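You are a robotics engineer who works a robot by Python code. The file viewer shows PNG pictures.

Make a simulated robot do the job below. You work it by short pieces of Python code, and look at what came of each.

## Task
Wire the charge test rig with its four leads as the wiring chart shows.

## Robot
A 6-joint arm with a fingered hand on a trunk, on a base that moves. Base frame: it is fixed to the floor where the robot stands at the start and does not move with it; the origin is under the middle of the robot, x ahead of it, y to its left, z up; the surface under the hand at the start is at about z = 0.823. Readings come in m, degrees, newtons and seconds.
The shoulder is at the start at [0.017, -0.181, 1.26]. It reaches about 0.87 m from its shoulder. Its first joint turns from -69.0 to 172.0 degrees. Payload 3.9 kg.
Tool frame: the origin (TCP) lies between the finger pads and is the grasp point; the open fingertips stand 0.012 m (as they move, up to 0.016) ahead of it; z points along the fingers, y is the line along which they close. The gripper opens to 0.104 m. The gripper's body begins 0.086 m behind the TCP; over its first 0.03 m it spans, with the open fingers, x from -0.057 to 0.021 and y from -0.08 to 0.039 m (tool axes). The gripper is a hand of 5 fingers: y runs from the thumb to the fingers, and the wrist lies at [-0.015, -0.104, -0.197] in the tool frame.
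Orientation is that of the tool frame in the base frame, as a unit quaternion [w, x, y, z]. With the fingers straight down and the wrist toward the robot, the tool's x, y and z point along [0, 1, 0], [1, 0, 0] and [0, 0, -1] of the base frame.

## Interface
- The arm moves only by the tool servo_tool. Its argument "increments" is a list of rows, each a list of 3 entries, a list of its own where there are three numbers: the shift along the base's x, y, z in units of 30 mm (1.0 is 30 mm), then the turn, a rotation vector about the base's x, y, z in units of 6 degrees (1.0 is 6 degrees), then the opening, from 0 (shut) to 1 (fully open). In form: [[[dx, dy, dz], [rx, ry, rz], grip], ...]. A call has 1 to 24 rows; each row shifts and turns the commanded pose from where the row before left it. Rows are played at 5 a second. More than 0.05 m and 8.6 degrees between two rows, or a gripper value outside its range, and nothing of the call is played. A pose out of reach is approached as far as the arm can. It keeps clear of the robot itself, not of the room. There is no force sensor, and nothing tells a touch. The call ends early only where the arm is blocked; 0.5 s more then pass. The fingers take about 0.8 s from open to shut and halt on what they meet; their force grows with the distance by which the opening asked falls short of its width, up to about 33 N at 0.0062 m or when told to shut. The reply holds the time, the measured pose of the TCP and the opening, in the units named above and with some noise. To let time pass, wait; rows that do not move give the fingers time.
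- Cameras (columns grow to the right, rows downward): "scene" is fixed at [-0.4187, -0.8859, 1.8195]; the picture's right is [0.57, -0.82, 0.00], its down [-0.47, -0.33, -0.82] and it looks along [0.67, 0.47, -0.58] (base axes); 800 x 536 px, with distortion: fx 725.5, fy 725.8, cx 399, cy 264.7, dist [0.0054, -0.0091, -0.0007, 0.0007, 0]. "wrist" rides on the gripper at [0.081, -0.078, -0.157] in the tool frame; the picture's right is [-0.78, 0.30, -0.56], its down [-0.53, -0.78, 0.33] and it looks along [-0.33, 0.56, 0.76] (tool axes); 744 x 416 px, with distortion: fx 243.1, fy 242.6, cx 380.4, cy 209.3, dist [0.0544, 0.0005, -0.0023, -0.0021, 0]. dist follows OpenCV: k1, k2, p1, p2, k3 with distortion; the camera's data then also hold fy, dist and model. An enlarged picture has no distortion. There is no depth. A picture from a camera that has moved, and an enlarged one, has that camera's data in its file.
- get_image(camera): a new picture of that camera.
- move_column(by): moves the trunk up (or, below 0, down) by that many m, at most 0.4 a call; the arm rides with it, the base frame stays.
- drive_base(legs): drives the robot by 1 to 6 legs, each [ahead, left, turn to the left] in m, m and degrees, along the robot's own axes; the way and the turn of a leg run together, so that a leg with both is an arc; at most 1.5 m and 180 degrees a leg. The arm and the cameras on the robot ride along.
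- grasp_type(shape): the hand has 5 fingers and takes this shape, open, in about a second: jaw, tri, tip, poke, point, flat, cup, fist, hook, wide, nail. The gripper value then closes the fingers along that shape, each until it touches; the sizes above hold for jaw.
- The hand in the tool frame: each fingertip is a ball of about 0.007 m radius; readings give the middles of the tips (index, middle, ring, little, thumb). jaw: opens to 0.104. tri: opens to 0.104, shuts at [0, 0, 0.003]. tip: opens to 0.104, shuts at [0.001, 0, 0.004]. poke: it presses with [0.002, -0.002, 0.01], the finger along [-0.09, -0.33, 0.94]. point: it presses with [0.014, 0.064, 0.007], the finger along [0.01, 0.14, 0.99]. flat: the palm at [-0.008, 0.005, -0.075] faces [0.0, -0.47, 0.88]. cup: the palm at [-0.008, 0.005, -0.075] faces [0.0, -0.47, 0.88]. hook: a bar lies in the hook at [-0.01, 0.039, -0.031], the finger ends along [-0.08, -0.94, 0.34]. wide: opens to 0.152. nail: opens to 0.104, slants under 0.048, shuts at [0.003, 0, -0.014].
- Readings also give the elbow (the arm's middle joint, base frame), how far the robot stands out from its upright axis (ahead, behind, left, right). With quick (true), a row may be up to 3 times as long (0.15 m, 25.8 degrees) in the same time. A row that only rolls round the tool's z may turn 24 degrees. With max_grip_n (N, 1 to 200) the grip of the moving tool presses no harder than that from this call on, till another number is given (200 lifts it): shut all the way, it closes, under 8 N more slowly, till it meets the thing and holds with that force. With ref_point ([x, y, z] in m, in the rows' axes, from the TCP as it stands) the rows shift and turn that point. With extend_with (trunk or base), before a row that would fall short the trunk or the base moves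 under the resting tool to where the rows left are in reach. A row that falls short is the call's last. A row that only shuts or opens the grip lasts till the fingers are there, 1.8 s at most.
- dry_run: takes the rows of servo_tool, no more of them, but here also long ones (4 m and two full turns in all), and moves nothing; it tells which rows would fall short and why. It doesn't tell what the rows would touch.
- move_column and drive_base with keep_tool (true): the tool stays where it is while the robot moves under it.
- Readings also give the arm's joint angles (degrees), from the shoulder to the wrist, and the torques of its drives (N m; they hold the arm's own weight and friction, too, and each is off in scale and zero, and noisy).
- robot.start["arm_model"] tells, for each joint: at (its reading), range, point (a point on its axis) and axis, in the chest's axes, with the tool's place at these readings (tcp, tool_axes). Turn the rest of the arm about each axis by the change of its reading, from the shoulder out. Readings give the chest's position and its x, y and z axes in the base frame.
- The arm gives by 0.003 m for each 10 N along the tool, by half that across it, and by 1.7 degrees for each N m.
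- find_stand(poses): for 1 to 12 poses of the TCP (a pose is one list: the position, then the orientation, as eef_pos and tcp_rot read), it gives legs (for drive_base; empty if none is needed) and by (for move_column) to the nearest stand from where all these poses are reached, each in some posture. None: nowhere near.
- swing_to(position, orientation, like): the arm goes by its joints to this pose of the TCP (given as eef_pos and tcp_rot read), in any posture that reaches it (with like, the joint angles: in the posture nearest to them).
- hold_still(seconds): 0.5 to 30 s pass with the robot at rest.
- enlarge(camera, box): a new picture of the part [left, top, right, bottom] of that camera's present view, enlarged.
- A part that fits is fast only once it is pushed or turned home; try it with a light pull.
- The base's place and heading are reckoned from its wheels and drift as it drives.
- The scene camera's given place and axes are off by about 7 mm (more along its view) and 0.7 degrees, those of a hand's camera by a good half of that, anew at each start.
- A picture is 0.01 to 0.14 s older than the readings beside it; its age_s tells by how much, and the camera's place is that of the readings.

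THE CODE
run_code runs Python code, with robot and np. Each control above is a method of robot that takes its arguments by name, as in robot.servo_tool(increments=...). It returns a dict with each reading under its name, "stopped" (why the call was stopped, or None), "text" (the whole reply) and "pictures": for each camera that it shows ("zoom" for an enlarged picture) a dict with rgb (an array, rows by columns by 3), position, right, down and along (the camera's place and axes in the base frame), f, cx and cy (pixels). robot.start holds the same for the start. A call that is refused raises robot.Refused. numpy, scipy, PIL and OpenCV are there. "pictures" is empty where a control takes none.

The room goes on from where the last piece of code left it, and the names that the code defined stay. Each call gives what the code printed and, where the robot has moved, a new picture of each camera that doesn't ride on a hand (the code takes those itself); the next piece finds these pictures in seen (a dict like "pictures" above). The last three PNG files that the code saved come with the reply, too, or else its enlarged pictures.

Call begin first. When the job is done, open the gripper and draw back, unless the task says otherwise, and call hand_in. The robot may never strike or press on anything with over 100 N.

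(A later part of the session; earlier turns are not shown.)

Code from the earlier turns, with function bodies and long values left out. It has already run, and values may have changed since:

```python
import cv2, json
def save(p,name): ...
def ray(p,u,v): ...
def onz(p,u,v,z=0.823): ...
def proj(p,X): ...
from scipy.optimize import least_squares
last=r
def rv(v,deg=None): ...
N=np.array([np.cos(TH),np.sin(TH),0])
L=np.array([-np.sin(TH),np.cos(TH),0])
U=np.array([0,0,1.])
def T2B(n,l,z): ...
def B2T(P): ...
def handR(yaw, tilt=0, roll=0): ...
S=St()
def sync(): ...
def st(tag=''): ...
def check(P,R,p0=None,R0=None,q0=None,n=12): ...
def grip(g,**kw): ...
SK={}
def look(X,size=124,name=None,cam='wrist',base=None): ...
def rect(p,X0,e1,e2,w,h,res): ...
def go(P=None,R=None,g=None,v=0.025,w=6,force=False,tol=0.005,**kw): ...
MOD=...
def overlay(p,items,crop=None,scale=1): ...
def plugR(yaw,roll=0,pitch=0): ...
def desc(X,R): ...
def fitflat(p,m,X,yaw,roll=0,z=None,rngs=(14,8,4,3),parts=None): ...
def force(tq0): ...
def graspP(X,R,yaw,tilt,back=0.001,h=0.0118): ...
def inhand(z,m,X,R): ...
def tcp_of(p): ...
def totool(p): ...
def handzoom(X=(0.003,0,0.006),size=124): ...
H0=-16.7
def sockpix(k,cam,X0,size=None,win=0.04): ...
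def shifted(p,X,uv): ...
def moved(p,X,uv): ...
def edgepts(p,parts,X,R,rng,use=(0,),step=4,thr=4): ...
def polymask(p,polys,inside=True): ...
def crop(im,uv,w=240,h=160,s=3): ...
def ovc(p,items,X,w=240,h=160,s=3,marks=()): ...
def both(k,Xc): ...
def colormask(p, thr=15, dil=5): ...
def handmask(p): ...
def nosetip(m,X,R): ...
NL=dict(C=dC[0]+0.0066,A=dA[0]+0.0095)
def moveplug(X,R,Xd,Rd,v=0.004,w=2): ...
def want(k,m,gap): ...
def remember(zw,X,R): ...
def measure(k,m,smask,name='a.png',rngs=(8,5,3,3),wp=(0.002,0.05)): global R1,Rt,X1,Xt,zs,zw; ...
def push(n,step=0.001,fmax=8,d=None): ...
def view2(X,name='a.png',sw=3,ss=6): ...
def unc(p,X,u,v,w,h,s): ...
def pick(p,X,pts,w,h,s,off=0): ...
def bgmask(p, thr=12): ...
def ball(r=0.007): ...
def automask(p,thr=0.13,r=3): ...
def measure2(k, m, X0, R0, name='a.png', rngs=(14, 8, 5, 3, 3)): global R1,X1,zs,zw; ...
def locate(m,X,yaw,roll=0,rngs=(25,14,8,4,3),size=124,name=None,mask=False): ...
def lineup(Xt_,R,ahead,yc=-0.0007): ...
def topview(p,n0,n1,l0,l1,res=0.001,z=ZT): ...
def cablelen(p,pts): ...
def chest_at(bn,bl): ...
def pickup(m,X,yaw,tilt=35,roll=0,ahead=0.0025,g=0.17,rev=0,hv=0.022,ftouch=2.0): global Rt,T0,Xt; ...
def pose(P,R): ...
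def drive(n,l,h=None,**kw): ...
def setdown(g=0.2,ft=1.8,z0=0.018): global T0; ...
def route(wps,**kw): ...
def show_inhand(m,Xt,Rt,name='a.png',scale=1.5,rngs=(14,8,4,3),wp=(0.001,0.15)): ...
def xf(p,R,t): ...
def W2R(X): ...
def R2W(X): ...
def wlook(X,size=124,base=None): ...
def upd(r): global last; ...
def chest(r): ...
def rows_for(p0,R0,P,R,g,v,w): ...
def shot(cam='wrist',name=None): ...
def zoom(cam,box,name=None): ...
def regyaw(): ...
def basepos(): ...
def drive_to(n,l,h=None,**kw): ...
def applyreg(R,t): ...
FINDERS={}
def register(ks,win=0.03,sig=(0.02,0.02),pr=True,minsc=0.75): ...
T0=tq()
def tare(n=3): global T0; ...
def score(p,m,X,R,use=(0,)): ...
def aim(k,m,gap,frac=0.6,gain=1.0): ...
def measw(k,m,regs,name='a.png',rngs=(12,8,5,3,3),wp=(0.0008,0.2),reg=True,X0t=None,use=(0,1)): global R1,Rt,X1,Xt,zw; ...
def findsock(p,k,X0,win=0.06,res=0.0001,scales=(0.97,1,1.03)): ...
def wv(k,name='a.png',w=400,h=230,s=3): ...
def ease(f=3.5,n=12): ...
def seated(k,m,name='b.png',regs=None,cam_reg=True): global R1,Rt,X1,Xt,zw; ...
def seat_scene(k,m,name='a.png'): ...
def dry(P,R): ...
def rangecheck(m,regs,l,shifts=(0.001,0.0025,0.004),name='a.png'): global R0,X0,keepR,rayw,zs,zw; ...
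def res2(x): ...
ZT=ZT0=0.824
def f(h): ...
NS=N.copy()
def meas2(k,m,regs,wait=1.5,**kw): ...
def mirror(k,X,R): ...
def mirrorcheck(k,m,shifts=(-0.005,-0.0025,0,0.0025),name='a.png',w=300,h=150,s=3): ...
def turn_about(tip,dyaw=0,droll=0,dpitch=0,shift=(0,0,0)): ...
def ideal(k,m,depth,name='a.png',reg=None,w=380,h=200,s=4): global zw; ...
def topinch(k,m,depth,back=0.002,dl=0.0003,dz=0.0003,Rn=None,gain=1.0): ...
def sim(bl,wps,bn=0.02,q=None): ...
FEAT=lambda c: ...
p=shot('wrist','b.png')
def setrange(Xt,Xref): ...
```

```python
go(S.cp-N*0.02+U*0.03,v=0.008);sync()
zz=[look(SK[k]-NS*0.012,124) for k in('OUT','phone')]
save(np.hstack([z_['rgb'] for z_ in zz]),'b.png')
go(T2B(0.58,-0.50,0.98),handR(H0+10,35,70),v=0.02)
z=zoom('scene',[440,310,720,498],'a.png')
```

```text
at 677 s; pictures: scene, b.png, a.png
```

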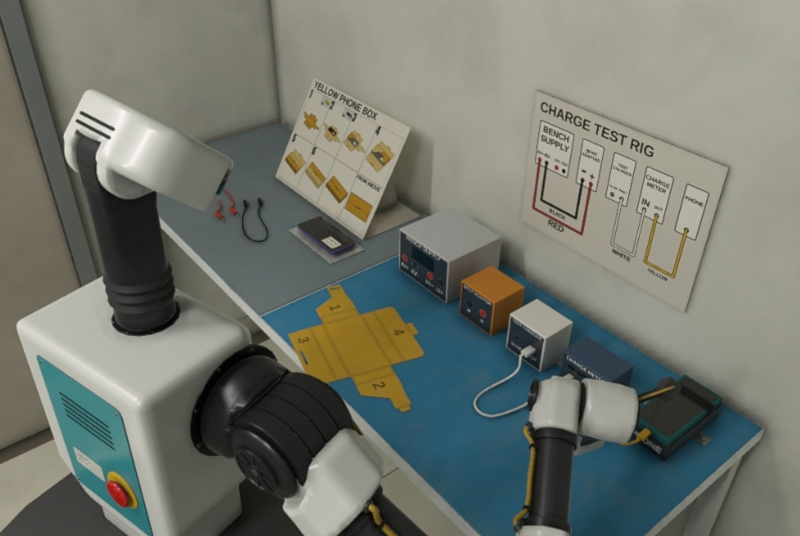

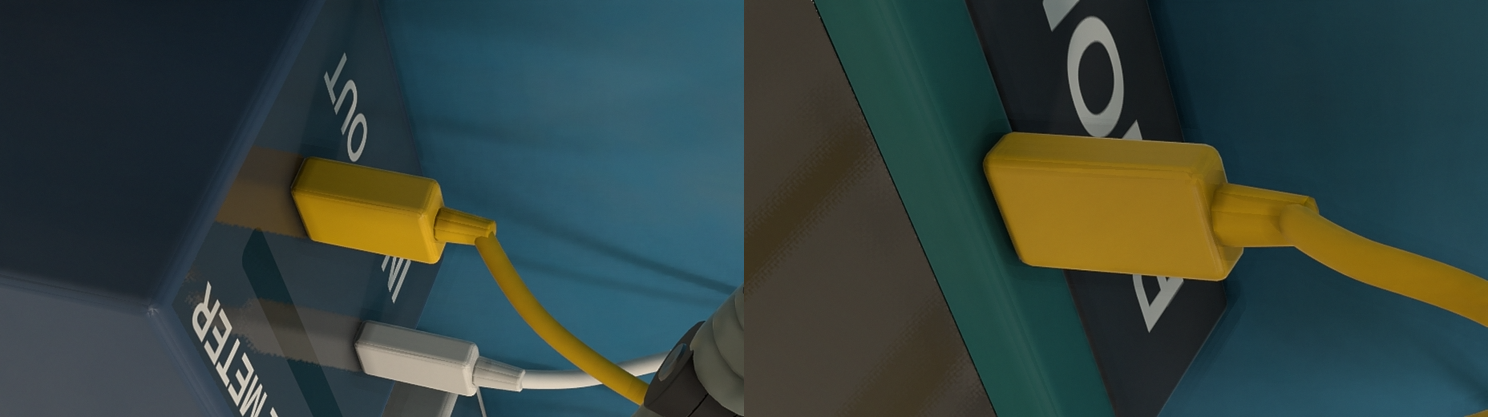

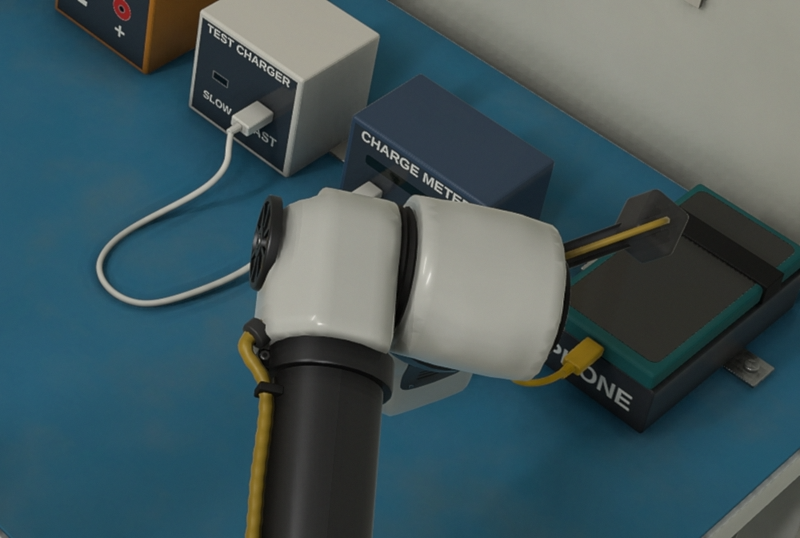

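```python
go(T2B(0.55,-0.56,0.97),handR(H0+0,35,70),v=0.02)
drive(0.015,0.10)
st()
register(['slow'],win=0.06,minsc=0.6)
p=shot('wrist','b.png')
save(rect(p,T2B(0.7326,-0.09,0.875),-L,-U,0.48,0.12,0.0003),'a.png')
```

```text
Traceback (most recent call last):
  File "code184", line 1, in <module>
    go(T2B(0.55,-0.56,0.97),handR(H0+0,35,70),v=0.02)
    ~~^^^^^^^^^^^^^^^^^^^^^^^^^^^^^^^^^^^^^^^^^^^^^^^
  File "code31", line 8, in go
    if not ok: raise Exception('out of reach in model %s'%q)
               ^^^^^^^^^^^^^^^^^^^^^^^^^^^^^^^^^^^^^^^^^^^^^
Exception: out of reach in model [-14.  70.   0. 125.  70. -50. 160.]
at 677 s; pictures: none, as the robot has not moved
```

```python
drive(0.015,0.10)
st()
register(['slow'],win=0.06,minsc=0.6)
p=shot('wrist','b.png')
save(rect(p,T2B(0.7326,-0.09,0.875),-L,-U,0.48,0.12,0.0003),'a.png')
```

```text
base (array([0.0106, 0.0934]), np.float64(-0.27423553551645297)) 680.2
 T [ 0.5744 -0.0638  0.9813] err [0. 0. 0.] rot err [0. 0. 0.] w 0.0197 q [  4.8  49.7 118.7  62.5 -74.3 149.2] elb [ 0.2  -0.3   1.05] t 681.0
at 681 s; pictures: scene, b.png, a.png
```

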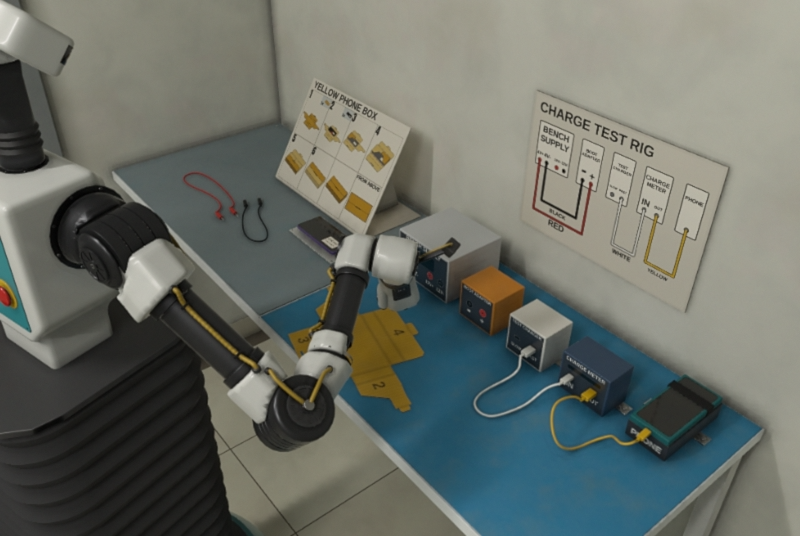

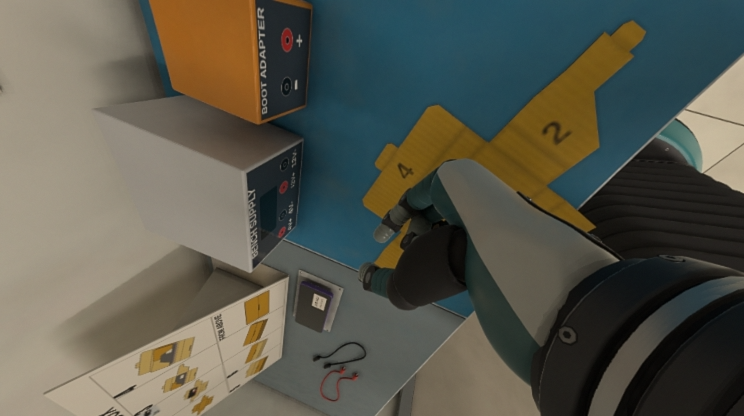

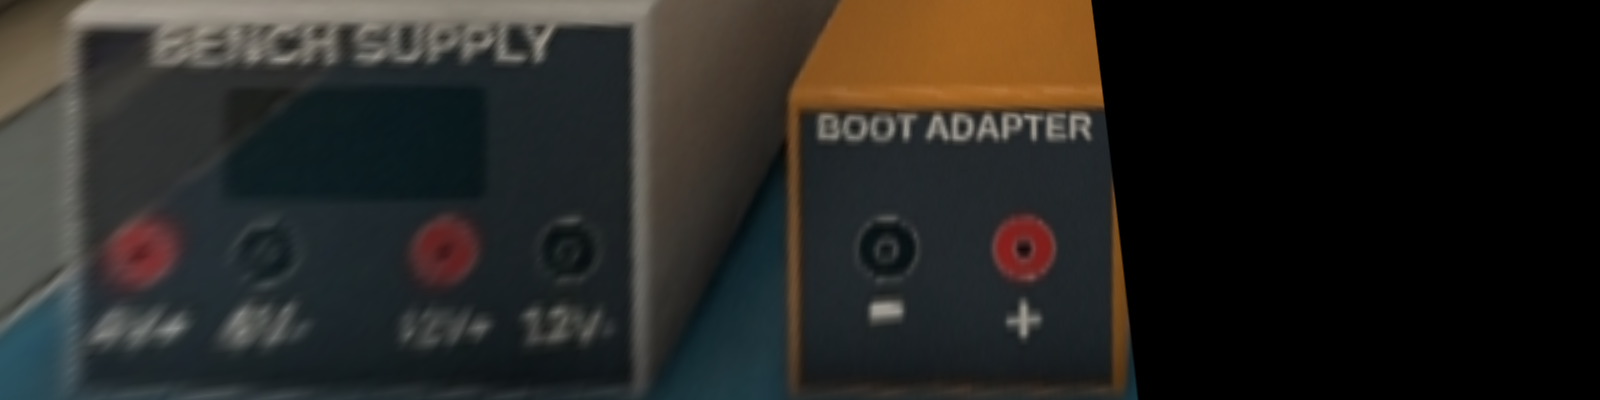

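```python
P,R=T2B(0.56,-0.20,0.94),handR(H0+0,35,40);print(check(P,R))
go(P,R,v=0.02)
p=shot('wrist','b.png')
register(['slow'],win=0.06,minsc=0.6)
p=shot('wrist')
save(rect(p,T2B(0.7326,-0.12,0.875),-L,-U,0.54,0.12,0.00035),'a.png')
```

```text
(np.True_, array([-12.,  65.,   0., 120.,  40., -73., 159.]), np.float64(1.057))
reg ['slow'] step [ 4.2 -4.9  0.7] [-0.   -0.   -0.03] res [0.]
at 684 s; pictures: scene, b.png, a.png
```

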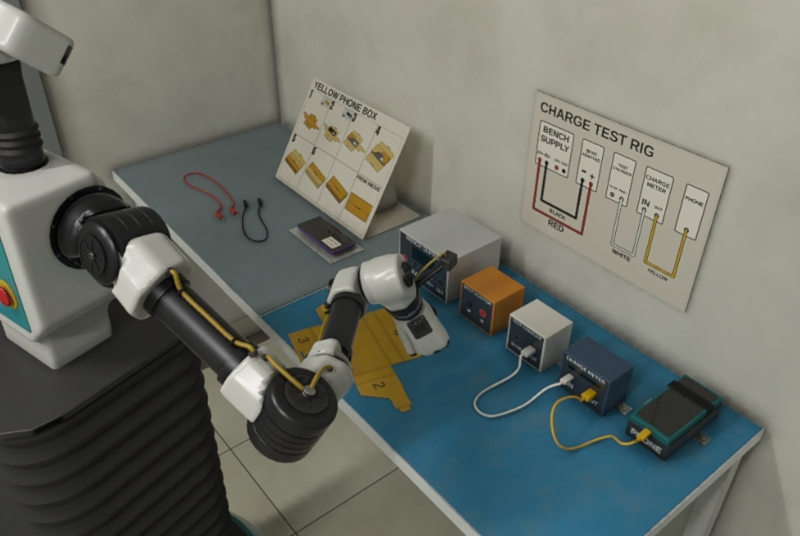

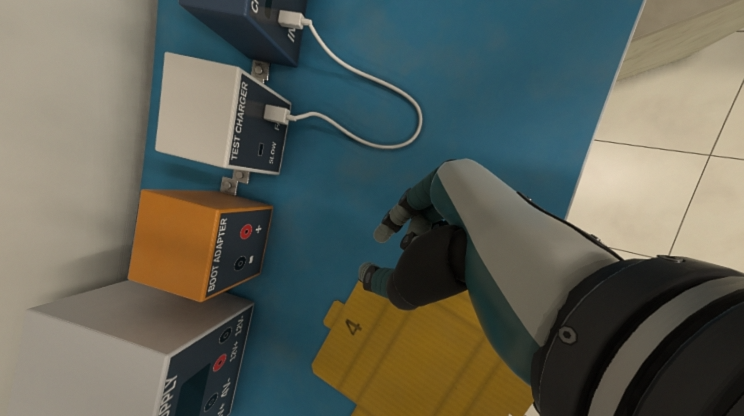

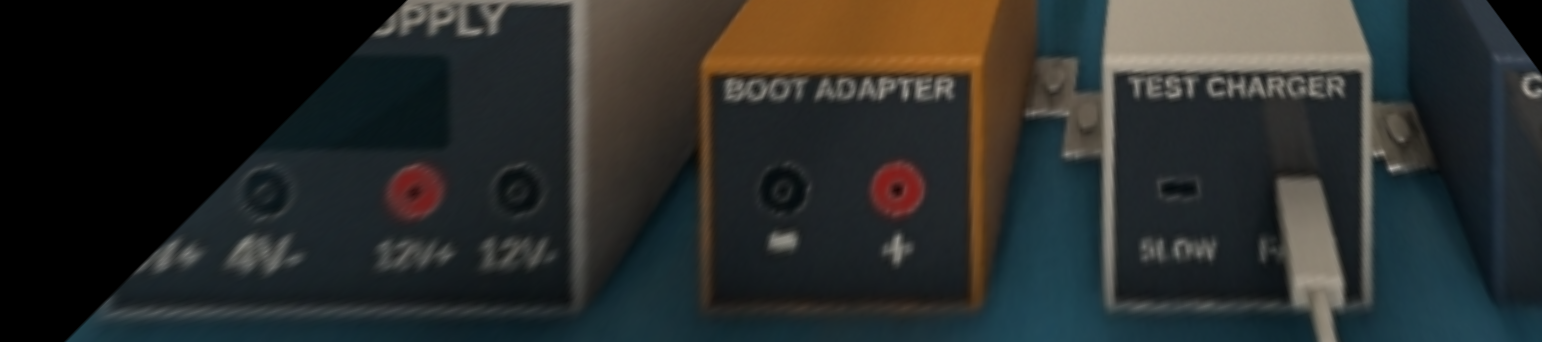

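```python
for k,l_ in dict(p4=0.093,m4=0.0568,p12=0.0046,m12=-0.0315,am=-0.1242,ap=-0.1641).items(): SK[k]=T2B(0.7326,l_,0.8685)
ims=[];raw=[]
for k in('m4','p12','m12','am','ap'):
    z=look(SK[k],124,base=p);ims.append(rect(z,SK[k],-L,-U,0.03,0.03,0.0001))
    if k in('am','ap'):raw.append(ovc(z,[],SK[k],w=180,h=180,s=4))
save(np.hstack(ims),'a.png');save(np.hstack(raw),'b.png')
```

```text
at 684 s; pictures: a.png, b.png
```

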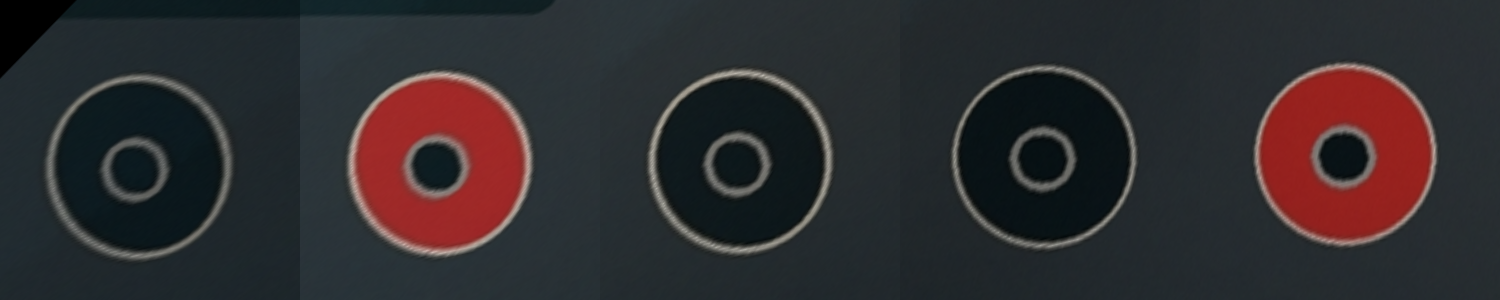

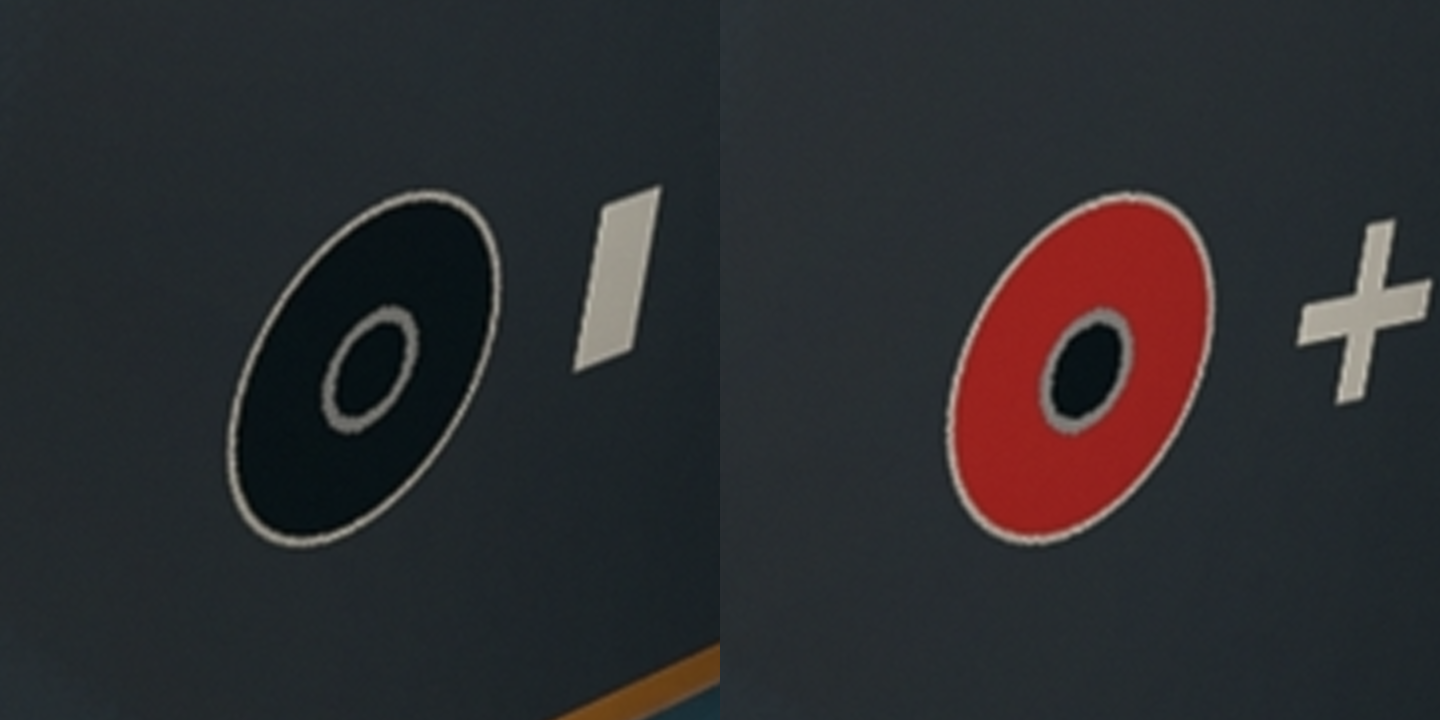

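```python
def ringT(res,s=1.0):
    W=int(0.022/res)|1;xs=(np.arange(W)-W//2)*res;r=np.hypot(*np.meshgrid(xs,xs))
    return (np.exp(-((r-0.0089*s)/0.0004)**2)+1.3*np.exp(-((r-0.00285*s)/0.00045)**2)).astype(np.float32)
def findring(p,k,X0,win=0.04,res=0.0001,scales=(0.96,0.98,1,1.02,1.04)):
    win=max(win,0.034)
    g=rect(p,X0,-L,-U,win,win,res)[...,1]
    g=cv2.morphologyEx(g,cv2.MORPH_TOPHAT,np.ones((21,21),np.uint8)).astype(np.float32);g=np.sqrt(g);best=None
    for s in scales:
        T=ringT(res,s);m=cv2.matchTemplate(g,T,cv2.TM_CCOEFF_NORMED);_,sc,_,loc=cv2.minMaxLoc(m)
        if best is None or sc>best[0]:best=(sc,loc[0]+T.shape[1]//2-g.shape[1]//2,loc[1]+T.shape[0]//2-g.shape[0]//2,s)
    X=X0-L*best[1]*res-U*best[2]*res
    return best[0]+0.15,proj(p,X),best[3],X
BK=['p4','m4','p12','m12','am','ap']
for k in BK:FINDERS[k]=findring
OBS=[]
def coll(keys=BK+['slow'],cam='wrist'):
    p=shot(cam);i=len({o[0] for o in OBS})
    for k in keys:
        z=look(SK[k],124 if cam=='wrist' else 133,base=p,cam=cam)
        if z is None:continue
        sc,uv,s_,X=FINDERS.get(k,findsock)(z,k,SK[k],win=0.045)
        print(i,k,round(sc,2),s_,(B2T(X)*1000).round(1))
        if sc>0.7:OBS.append((i,k,ray(z,*uv),cam))
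coll()
for P,R in[(T2B(0.60,-0.12,0.90),handR(H0,35,60)),(T2B(0.62,-0.05,0.90),handR(H0,35,88)),(T2B(0.64,0.05,0.90),handR(H0,35,88))]:
    print(check(P,R));go(P,R,v=0.02);upd(robot.hold_still(seconds=0.5));coll()
```

```text
0 m4 1.04 1 [732.6  58.  866.8]
0 p12 1.03 1 [732.6   5.7 867.1]
0 m12 1.05 1 [732.6 -30.4 867.3]
0 am 1.08 1 [ 732.6 -123.5  867.8]
0 ap 1.07 1 [ 732.6 -163.6  868. ]
0 slow 0.85 1.03 [ 732.5 -262.2  868.6]
(np.True_, array([  3.,  39.,   0., 109.,  42., -75., 146.]), np.float64(1.003))
1 p4 0.97 1 [732.6  95.8 865.4]
1 m4 1.02 1 [732.6  59.1 865.6]
1 p12 1.03 1 [732.6   6.4 865.9]
1 m12 1.05 1 [732.6 -30.1 866.2]
1 am 1.05 1 [ 732.6 -123.9  866.7]
1 ap 1.07 1 [ 732.6 -164.1  867. ]
1 slow 0.8 1.03 [ 732.5 -263.   867.7]
(np.True_, array([  6.,  35.,   0., 101.,  64., -60., 142.]), np.float64(0.993))
2 p4 0.97 1.02 [732.6  96.8 866.3]
2 m4 1.01 1.02 [732.6  59.7 866.6]
2 p12 1.03 1 [732.6   6.6 867. ]
2 m12 1.04 1 [732.6 -30.  867.2]
2 am 1.05 1 [ 732.6 -123.8  867.9]
2 ap 1.05 1 [ 732.6 -164.   868.2]
(np.True_, array([ 15.,  15.,   0.,  98.,  45., -68., 143.]), np.float64(0.957))
3 p4 0.99 1.02 [732.6  97.1 867. ]
3 m4 1.02 1 [732.6  60.4 867.3]
3 p12 1.05 1 [732.6   7.5 867.7]
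3 m12 1.05 1 [732.6 -28.9 868. ]
at 691 s; pictures: scene, 1725_zoom.png, 1726_zoom.png, 1727_zoom.png
```

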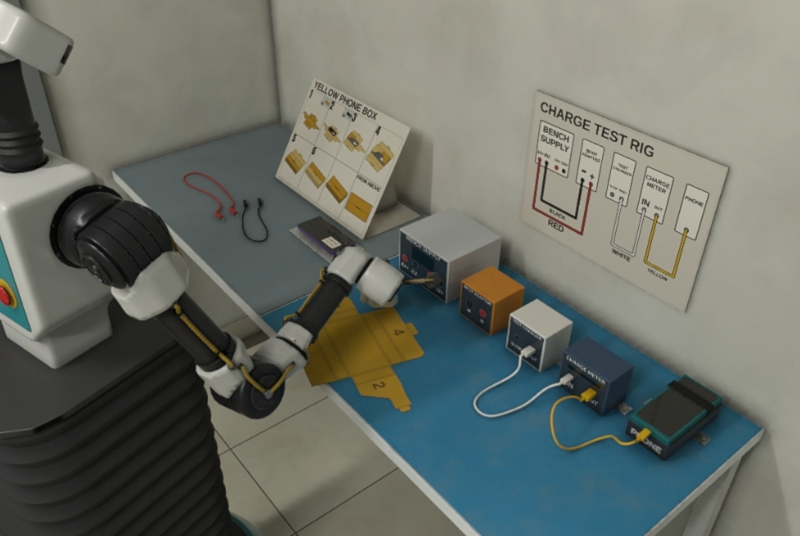

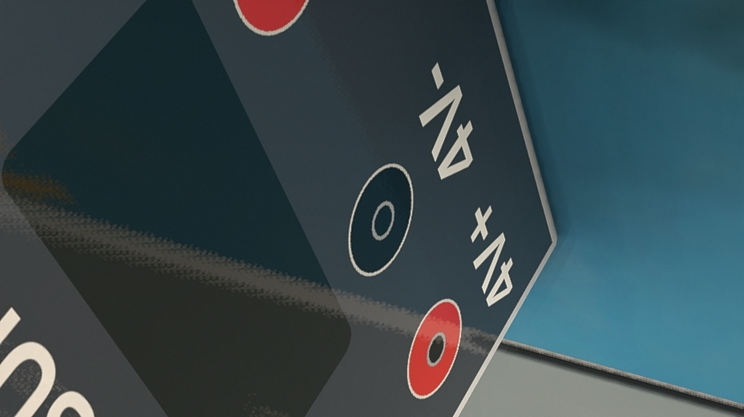

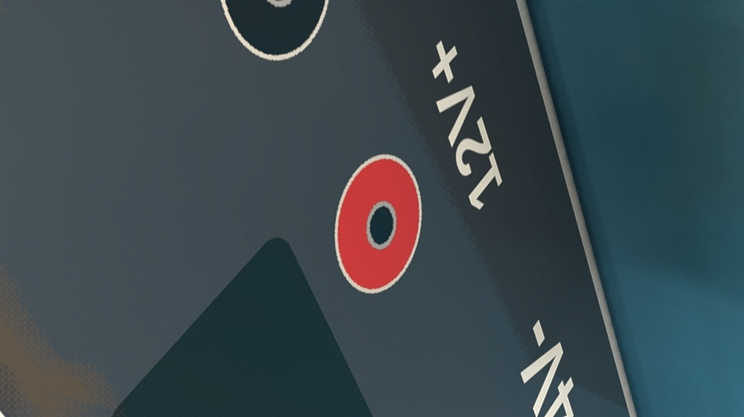

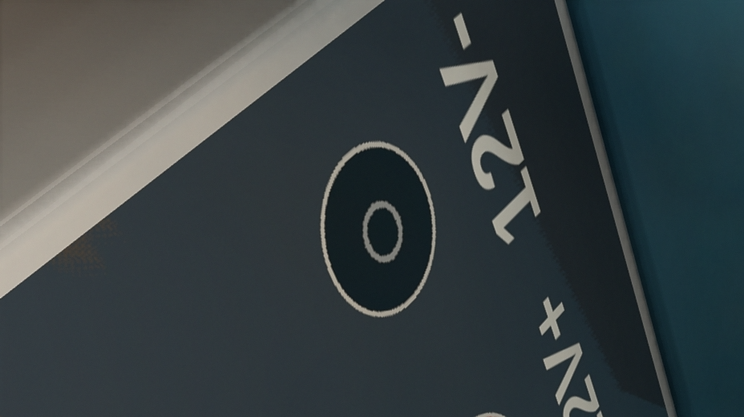

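```python
npic=4;c0=S.p.copy()
def fb(x):
    R=rv(x[3:6]+1e-12);t=c0+x[:3]-R@c0;ls=dict(zip(BK,x[6:12]));off=x[12:].reshape(-1,3);o=[]
    for i,k,(a,d),cam in OBS:
        a=R@a+t+off[i];d=R@d;X=SK['slow'] if k=='slow' else T2B(0.7326,ls[k],0.8687);e=X-a;o.append((e-d*(e@d))/0.00025)
    return np.r_[np.concatenate(o),x[:2]/0.02,x[2]/0.002,x[3:5]/0.003,x[5]/0.03,off.ravel()/0.0007]
x0=np.r_[np.zeros(6),[B2T(SK[k])[1] for k in BK],np.zeros(3*npic)]
s=least_squares(fb,x0,x_scale=0.001);x=s.x
print((B2T(x[:3])*1000).round(1),np.degrees(B2T(x[3:6])).round(2),(x[6:12]*1000).round(1),(x[12:]*1000).round(1))
print((np.linalg.norm(s.fun[:3*len(OBS)].reshape(-1,3),axis=1)*0.25).round(2))
for k,l_ in zip(BK,x[6:12]):SK[k]=T2B(0.7326,l_,0.8687)
R=rv(x[3:6]);applyreg(R,c0+x[:3]-R@c0)
register(BK,sig=(0.003,0.004))
ims=[]
for k in('p4','m4','am','ap'):
    z=look(SK[k],133,cam='scene');ims.append(ovc(z,[],SK[k],w=100,h=100,s=4,marks=[SK[k]]))
save(np.hstack(ims),'a.png')
```

```text
[1.3 0.4 0.6] [ 0.11 -0.01 -0.24] [  93.    56.9    5.   -30.9 -123.7 -163.7] [-0.5  0.1  0.3  0.4  0.6  0.6  0.3  0.4  0.  -0.2 -1.1 -0.8]
[0.17 0.11 0.06 0.11 0.11 0.11 0.04 0.01 0.03 0.01 0.1  0.06 0.03 0.21 0.12 0.03 0.11 0.13 0.19 0.1  0.07 0.07 0.15]
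reg ['p4', 'm4', 'p12', 'm12'] step [-0.1 -1.4 -0.6] [-0.05  0.   -0.06] res [0.12 0.06 0.06 0.05]
at 691 s; pictures: a.png
```

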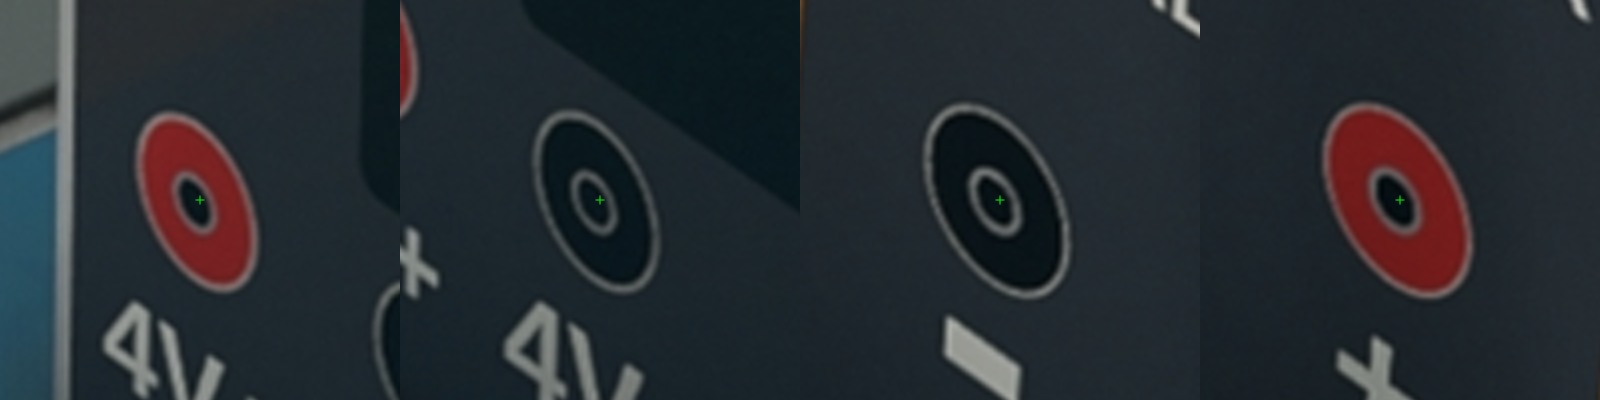

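```python
z=zoom('scene',[510,80,740,320],'a.png')
zs=zoom('scene',[165,160,298,249],'b.png')
save(topview(zs,0.42,0.75,0.35,0.95,res=0.0005),'c.png')
```

```text
at 691 s; pictures: a.png, b.png, c.png
```

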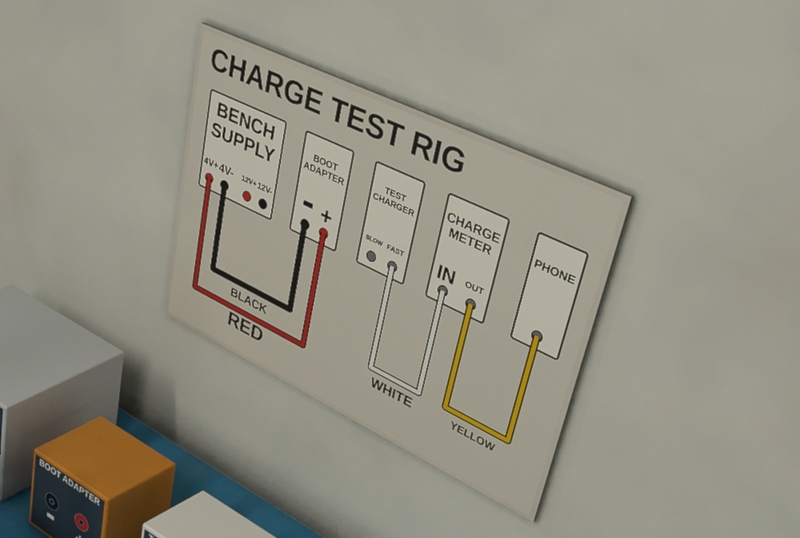

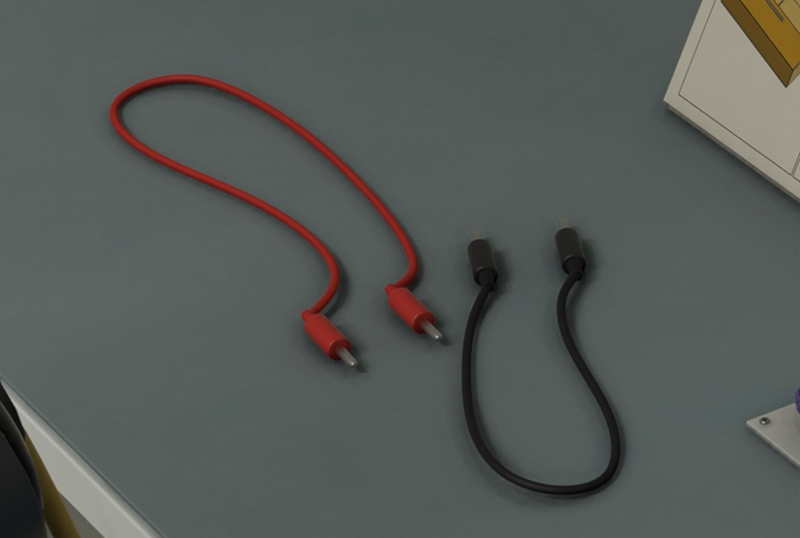

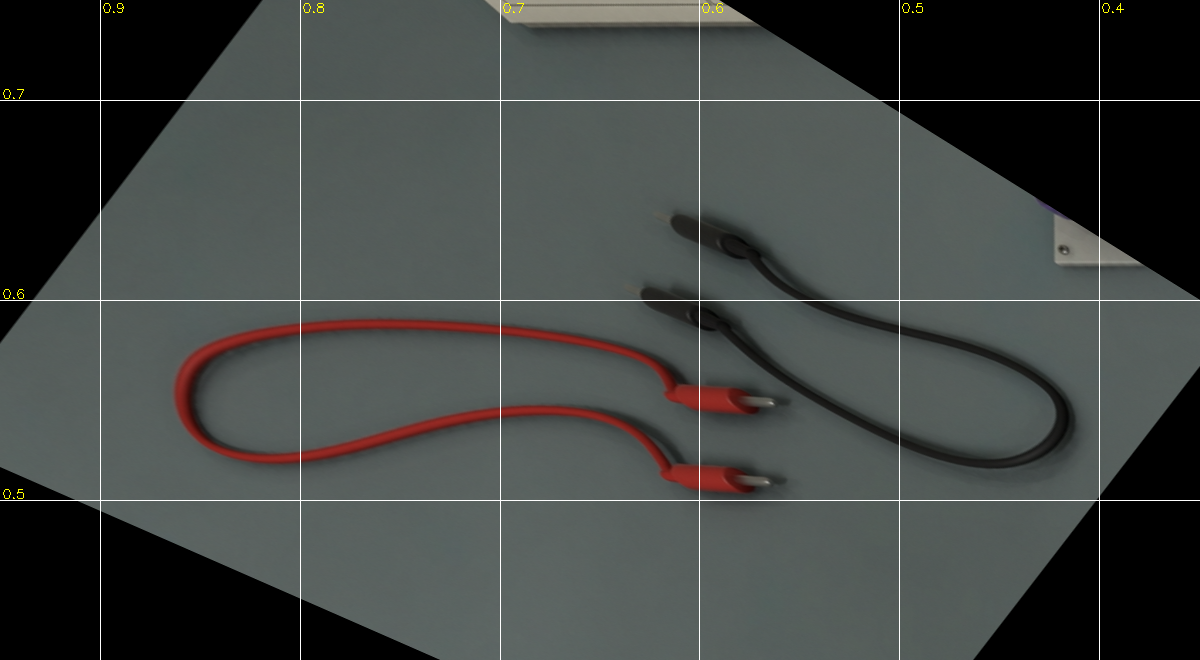

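```python
ps=shot('scene')
for uv in[(113,172),(281,122),(262,315)]:print(uv,B2T(onz(ps,*uv,ZT)).round(3))
c,C=chest(last);b,h0=basepos()
q0=S.q.copy()
for bl in(0.6,0.7,0.8):
    print('base',bl)
    q=sim(bl,[(0.6,bl-0.05,0.92,0,35,88),(0.58,bl-0.12,0.92,35,35,50),(0.59,0.6,0.9,70,35,10),(0.597,0.607,0.87,70,35,0),(0.597,0.607,0.835,70,35,0),(0.597,0.607,0.88,70,35,0),(0.55,bl-0.2,0.9,35,35,15),(0.55,bl-0.3,0.9,0,35,15)],q=q0)
```

```text
(113, 172) [0.382 1.003 0.824]
(281, 122) [0.949 1.014 0.824]
(262, 315) [0.392 0.162 0.824]
base 0.6
(0.6, 0.5499999999999999, 0.92, 0, 35, 88) OK [  7.  18.   0. 110.  46. -70. 149.] [0.17 0.35 0.95]
(0.58, 0.48, 0.92, 35, 35, 50) OK [ 15.  27.   0. 109.  41. -94. 109.] [0.22 0.31 0.98]
(0.59, 0.6, 0.9, 70, 35, 10) OK [ 17.  -6.   0. 104.  -0. -79.  50.] [0.19 0.49 0.95]
(0.597, 0.607, 0.87, 70, 35, 0) OK [ 12. -10.   0. 100.  -8. -62.  46.] [0.16 0.51 0.95]
(0.597, 0.607, 0.835, 70, 35, 0) OK [ 11.  -9.   0.  95.  -7. -55.  47.] [0.15 0.5  0.94]
(0.597, 0.607, 0.88, 70, 35, 0) OK [ 13. -10.   0. 102.  -8. -64.  46.] [0.16 0.51 0.95]
(0.55, 0.39999999999999997, 0.9, 35, 35, 15) OK [ -2.  23.   0. 120.   4. -82.  96.] [0.13 0.31 0.95]
(0.55, 0.3, 0.9, 0, 35, 15) OK [ -1.  28.   0. 115.  -6. -93. 127.] [0.14 0.29 0.97]
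base 0.7
(0.6, 0.6499999999999999, 0.92, 0, 35, 88) OK [  7.  18.   0. 110.  46. -70. 149.] [0.17 0.45 0.95]
(0.58, 0.58, 0.92, 35, 35, 50) OK [ 15.  27.   0. 109.  41. -94. 109.] [0.22 0.41 0.98]
(0.59, 0.6, 0.9, 70, 35, 10) OK [ 11.  15.   0. 110.  18. -77.  57.] [0.19 0.47 0.95]
(0.597, 0.607, 0.87, 70, 35, 0) OK [  7.   9.   0. 107.   9. -62.  51.] [0.16 0.49 0.94]
(0.597, 0.607, 0.835, 70, 35, 0) OK [  5.   8.   0. 101.   8. -56.  50.] [0.15 0.5  0.94]
(0.597, 0.607, 0.88, 70, 35, 0) OK [  7.  10.   0. 108.   9. -64.  51.] [0.16 0.49 0.94]
(0.55, 0.49999999999999994, 0.9, 35, 35, 15) OK [ -2.  23.   0. 120.   4. -82.  96.] [0.13 0.41 0.95]
(0.55, 0.39999999999999997, 0.9, 0, 35, 15) OK [ -1.  28.   0. 115.  -6. -93. 127.] [0.14 0.39 0.97]
base 0.8
(0.6, 0.75, 0.92, 0, 35, 88) OK [  7.  18.   0. 110.  46. -70. 149.] [0.17 0.55 0.95]
(0.58, 0.68, 0.92, 35, 35, 50) OK [ 15.  27.   0. 109.  41. -94. 109.] [0.22 0.51 0.98]
(0.59, 0.6, 0.9, 70, 35, 10) OK [  2.  39.   0. 109.  37. -64.  64.] [0.18 0.44 1.  ]
(0.597, 0.607, 0.87, 70, 35, 0) OK [ -1.  31.   0. 107.  25. -53.  59.] [0.15 0.47 0.98]
(0.597, 0.607, 0.835, 70, 35, 0) OK [ -1.  28.   0. 102.  24. -49.  55.] [0.15 0.48 0.97]
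(0.597, 0.607, 0.88, 70, 35, 0) OK [ -1.  32.   0. 108.  25. -55.  60.] [0.15 0.46 0.98]
(0.55, 0.6000000000000001, 0.9, 35, 35, 15) OK [ -2.  23.   0. 120.   4. -82.  96.] [0.13 0.51 0.95]
(0.55, 0.5, 0.9, 0, 35, 15) OK [ -1.  28.   0. 115.  -6. -93. 127.] [0.14 0.49 0.97]
at 691 s; pictures: none, as the robot has not moved
```

```python
go(T2B(0.60,0.0,0.94),handR(H0+15,35,70),v=0.02)
drive(-0.03,0.40)
p=shot('wrist','a.png');st()
```

```text
base (array([-0.0272,  0.3996]), np.float64(-0.20385351737591018)) 694.3
 T [0.5574 0.3057 0.9392] err [0. 0. 0.] rot err [0. 0. 0.] w 0.0197 q [ 15.5  25.7 108.4  48.  -87.2 134.5] elb [0.17 0.13 0.98] t 695.1
at 695 s; pictures: scene, a.png
```

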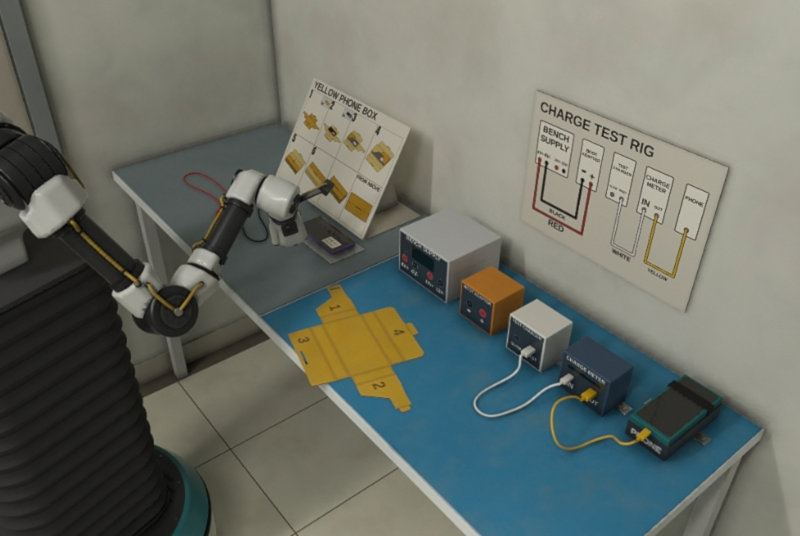

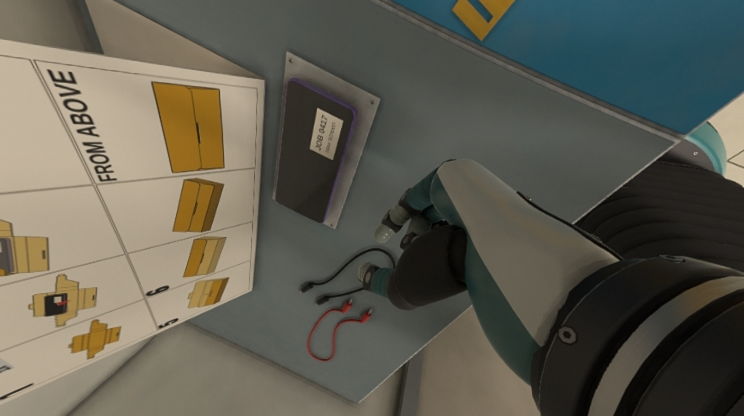

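```python
drive(-0.03,0.66)
route([(0.58,0.56,0.92,40,35,40)],v=0.02)
print(dry(T2B(0.597,0.607,0.835),handR(H0+70,35,0)))
route([(0.59,0.59,0.885,68,35,5)],v=0.02);st()
p=shot('wrist','a.png');save(topview(p,0.45,0.72,0.4,0.8,res=0.0004),'b.png')
```

```text
base (array([-0.0313,  0.6546]), np.float64(-0.30385351737591026)) 697.6
every row is in reach
True
 T [0.5896 0.5895 0.8841] err [-0.4 -0.5 -0.9] rot err [-0.2  0.2 -0.1] w 0.0197 q [ 17.5   5.8  98.    6.5 -69.   52.7] elb [0.14 0.5  0.95] t 702.4
at 702 s; pictures: scene, a.png, b.png
```

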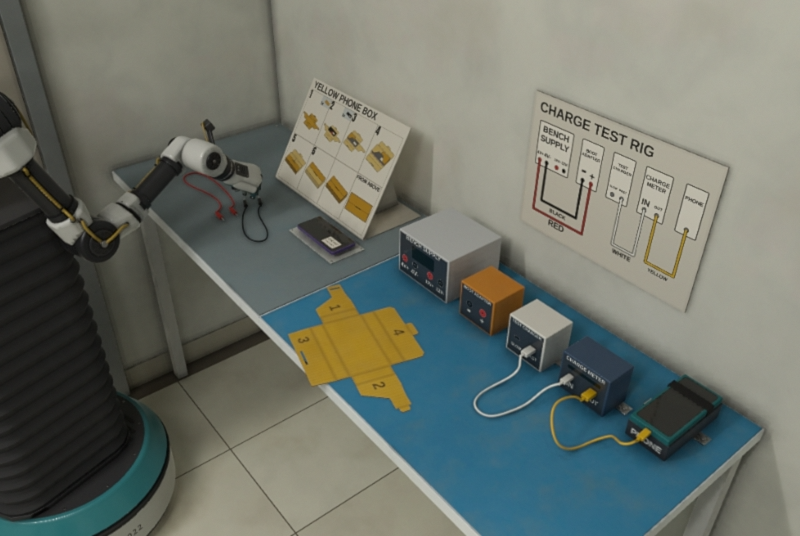

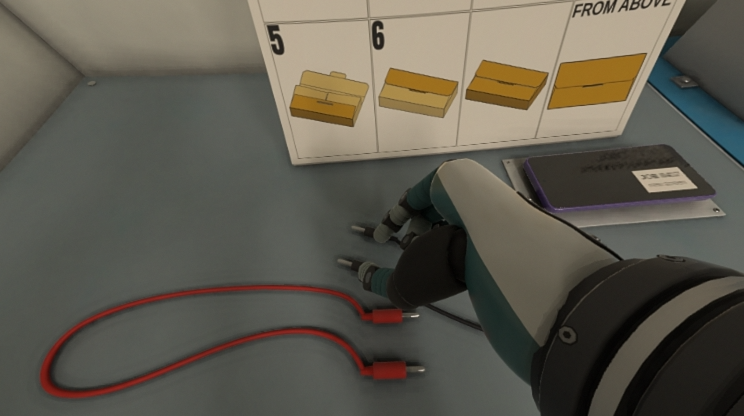

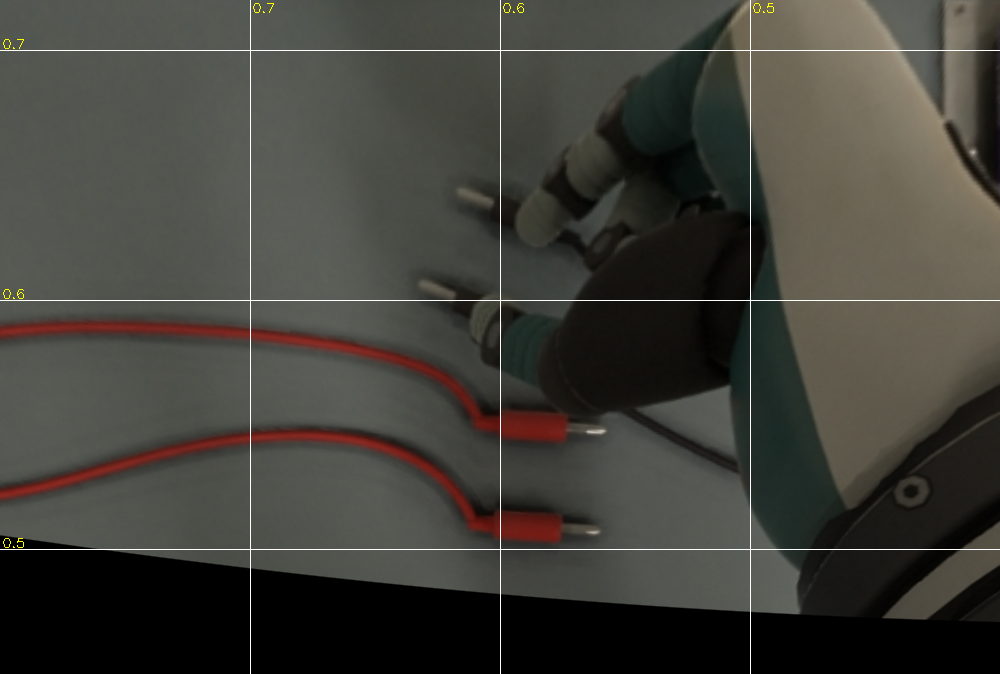

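```python
XR=T2B(0.508,0.586,ZT+0.006)
z1=look(XR,124);z2=look(XR,133,cam='scene')
save(rect(z1,XR,-L,-N,0.07,0.035,0.00005),'a.png');save(ovc(z1,[],XR,w=440,h=220,s=3),'b.png');save(ovc(z2,[],XR,w=120,h=100,s=7),'c.png');print(B2T(z1['position']-XR))
```

```text
[0.0128 0.005  0.2369]
at 702 s; pictures: a.png, b.png, c.png
```

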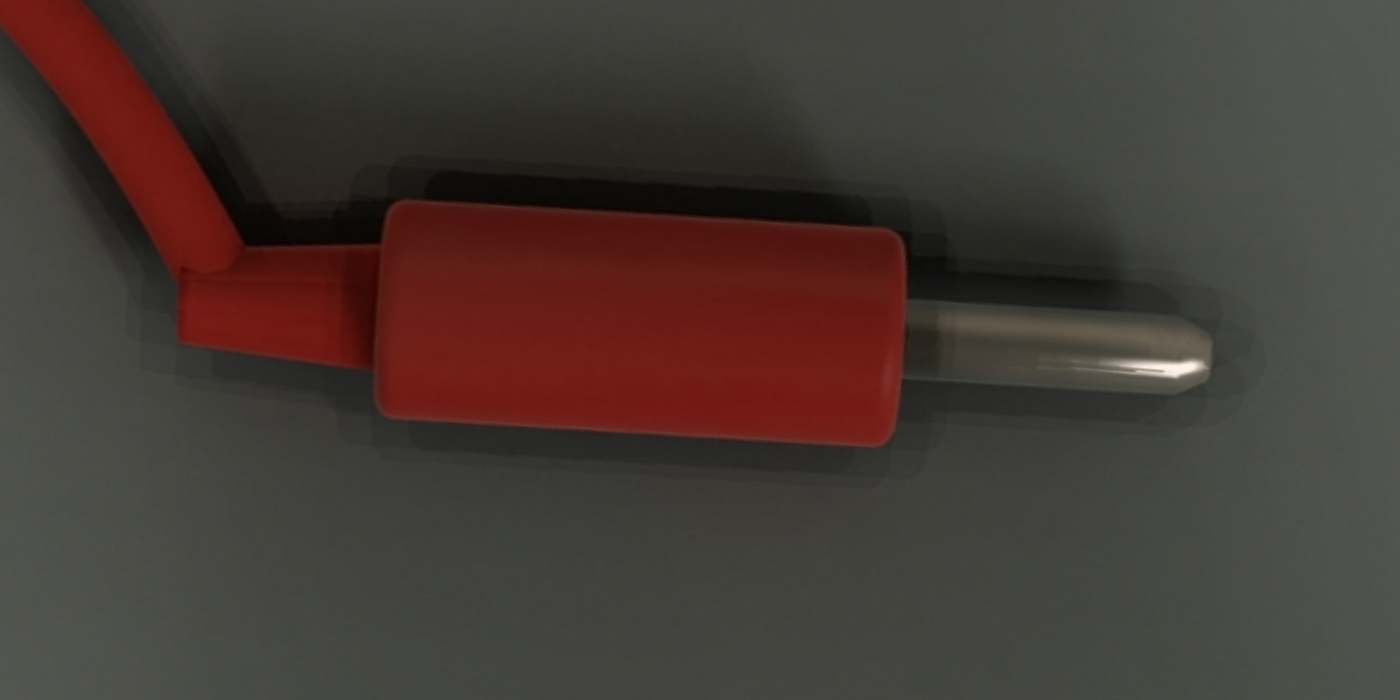

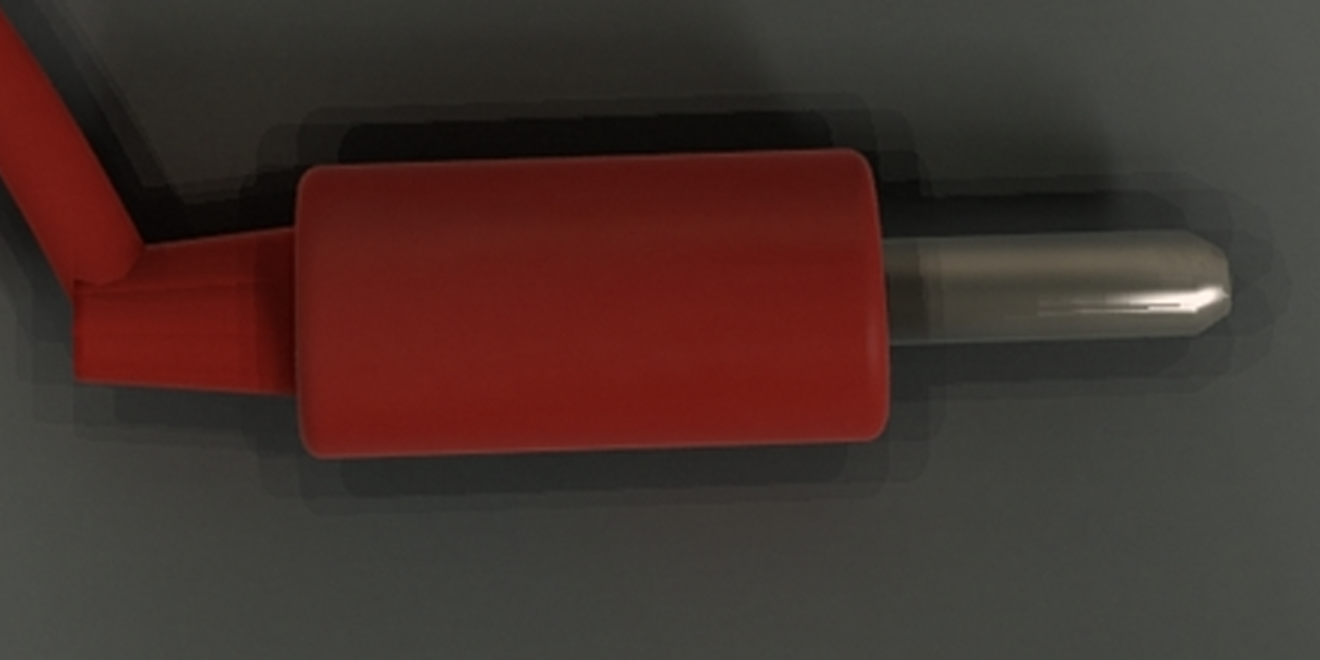

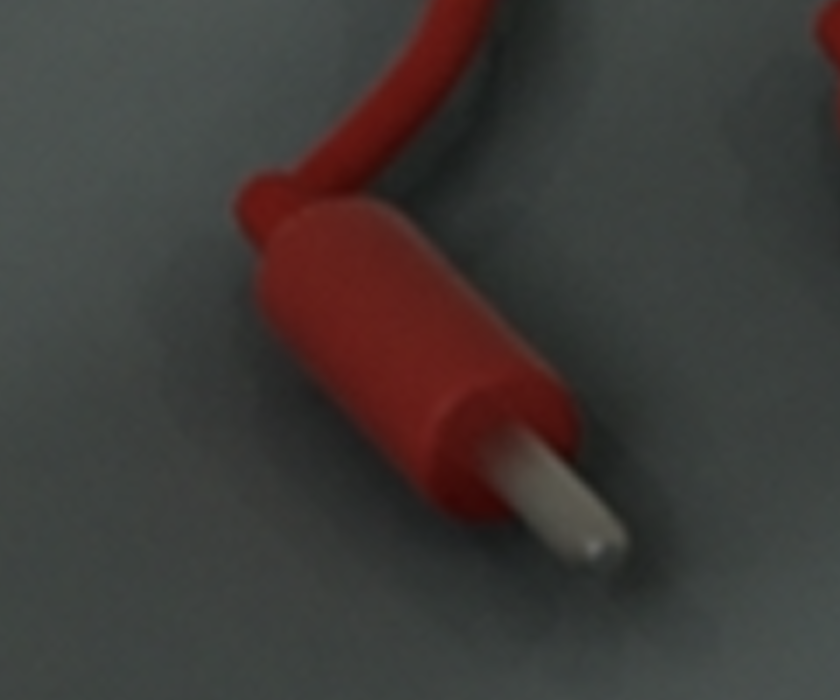

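```python
def lathe(prof,n=20):
    a=np.arange(n)*2*np.pi/n
    return np.array([(x,r*np.cos(t),r*np.sin(t)) for x,r in prof for t in a])
MOD['B']=[lathe([(-0.0131,0.0048),(-0.0124,0.0055),(0.0124,0.0055),(0.0131,0.0048)]),lathe([(0.0131,0.002),(0.0266,0.002),(0.0286,0.001)],12)];NL['B']=0.0286
FEAT=lambda c: c[...,0]-c[...,1]
X,R,yaw,med,_=fitflat(z1,'B',XR+L*0.003,-93);print(desc(X,R),med);save(ovc(z1,[('B',X,R)],XR,w=440,h=220,s=2),'b.png')
XB=T2B(0.5965,0.606,ZT+0.0055)
P,Rh=graspP(XB,plugR(69),69,35,back=0.002)
go(P+U*0.024,Rh,v=0.01)
z=look(XB,124);q=dict(z);q['rgb']=np.clip((z['rgb']/255.)**0.7*255*1.4,0,255).astype(np.uint8)
save(overlay(q,[('B',XB,plugR(69))],scale=2),'a.png')
```

```text
T [0.5093 0.5889 0.8295] yaw -93.4 up -0.0 roll 0.0 0.1174558389685541
at 703 s; pictures: scene, b.png, a.png
```

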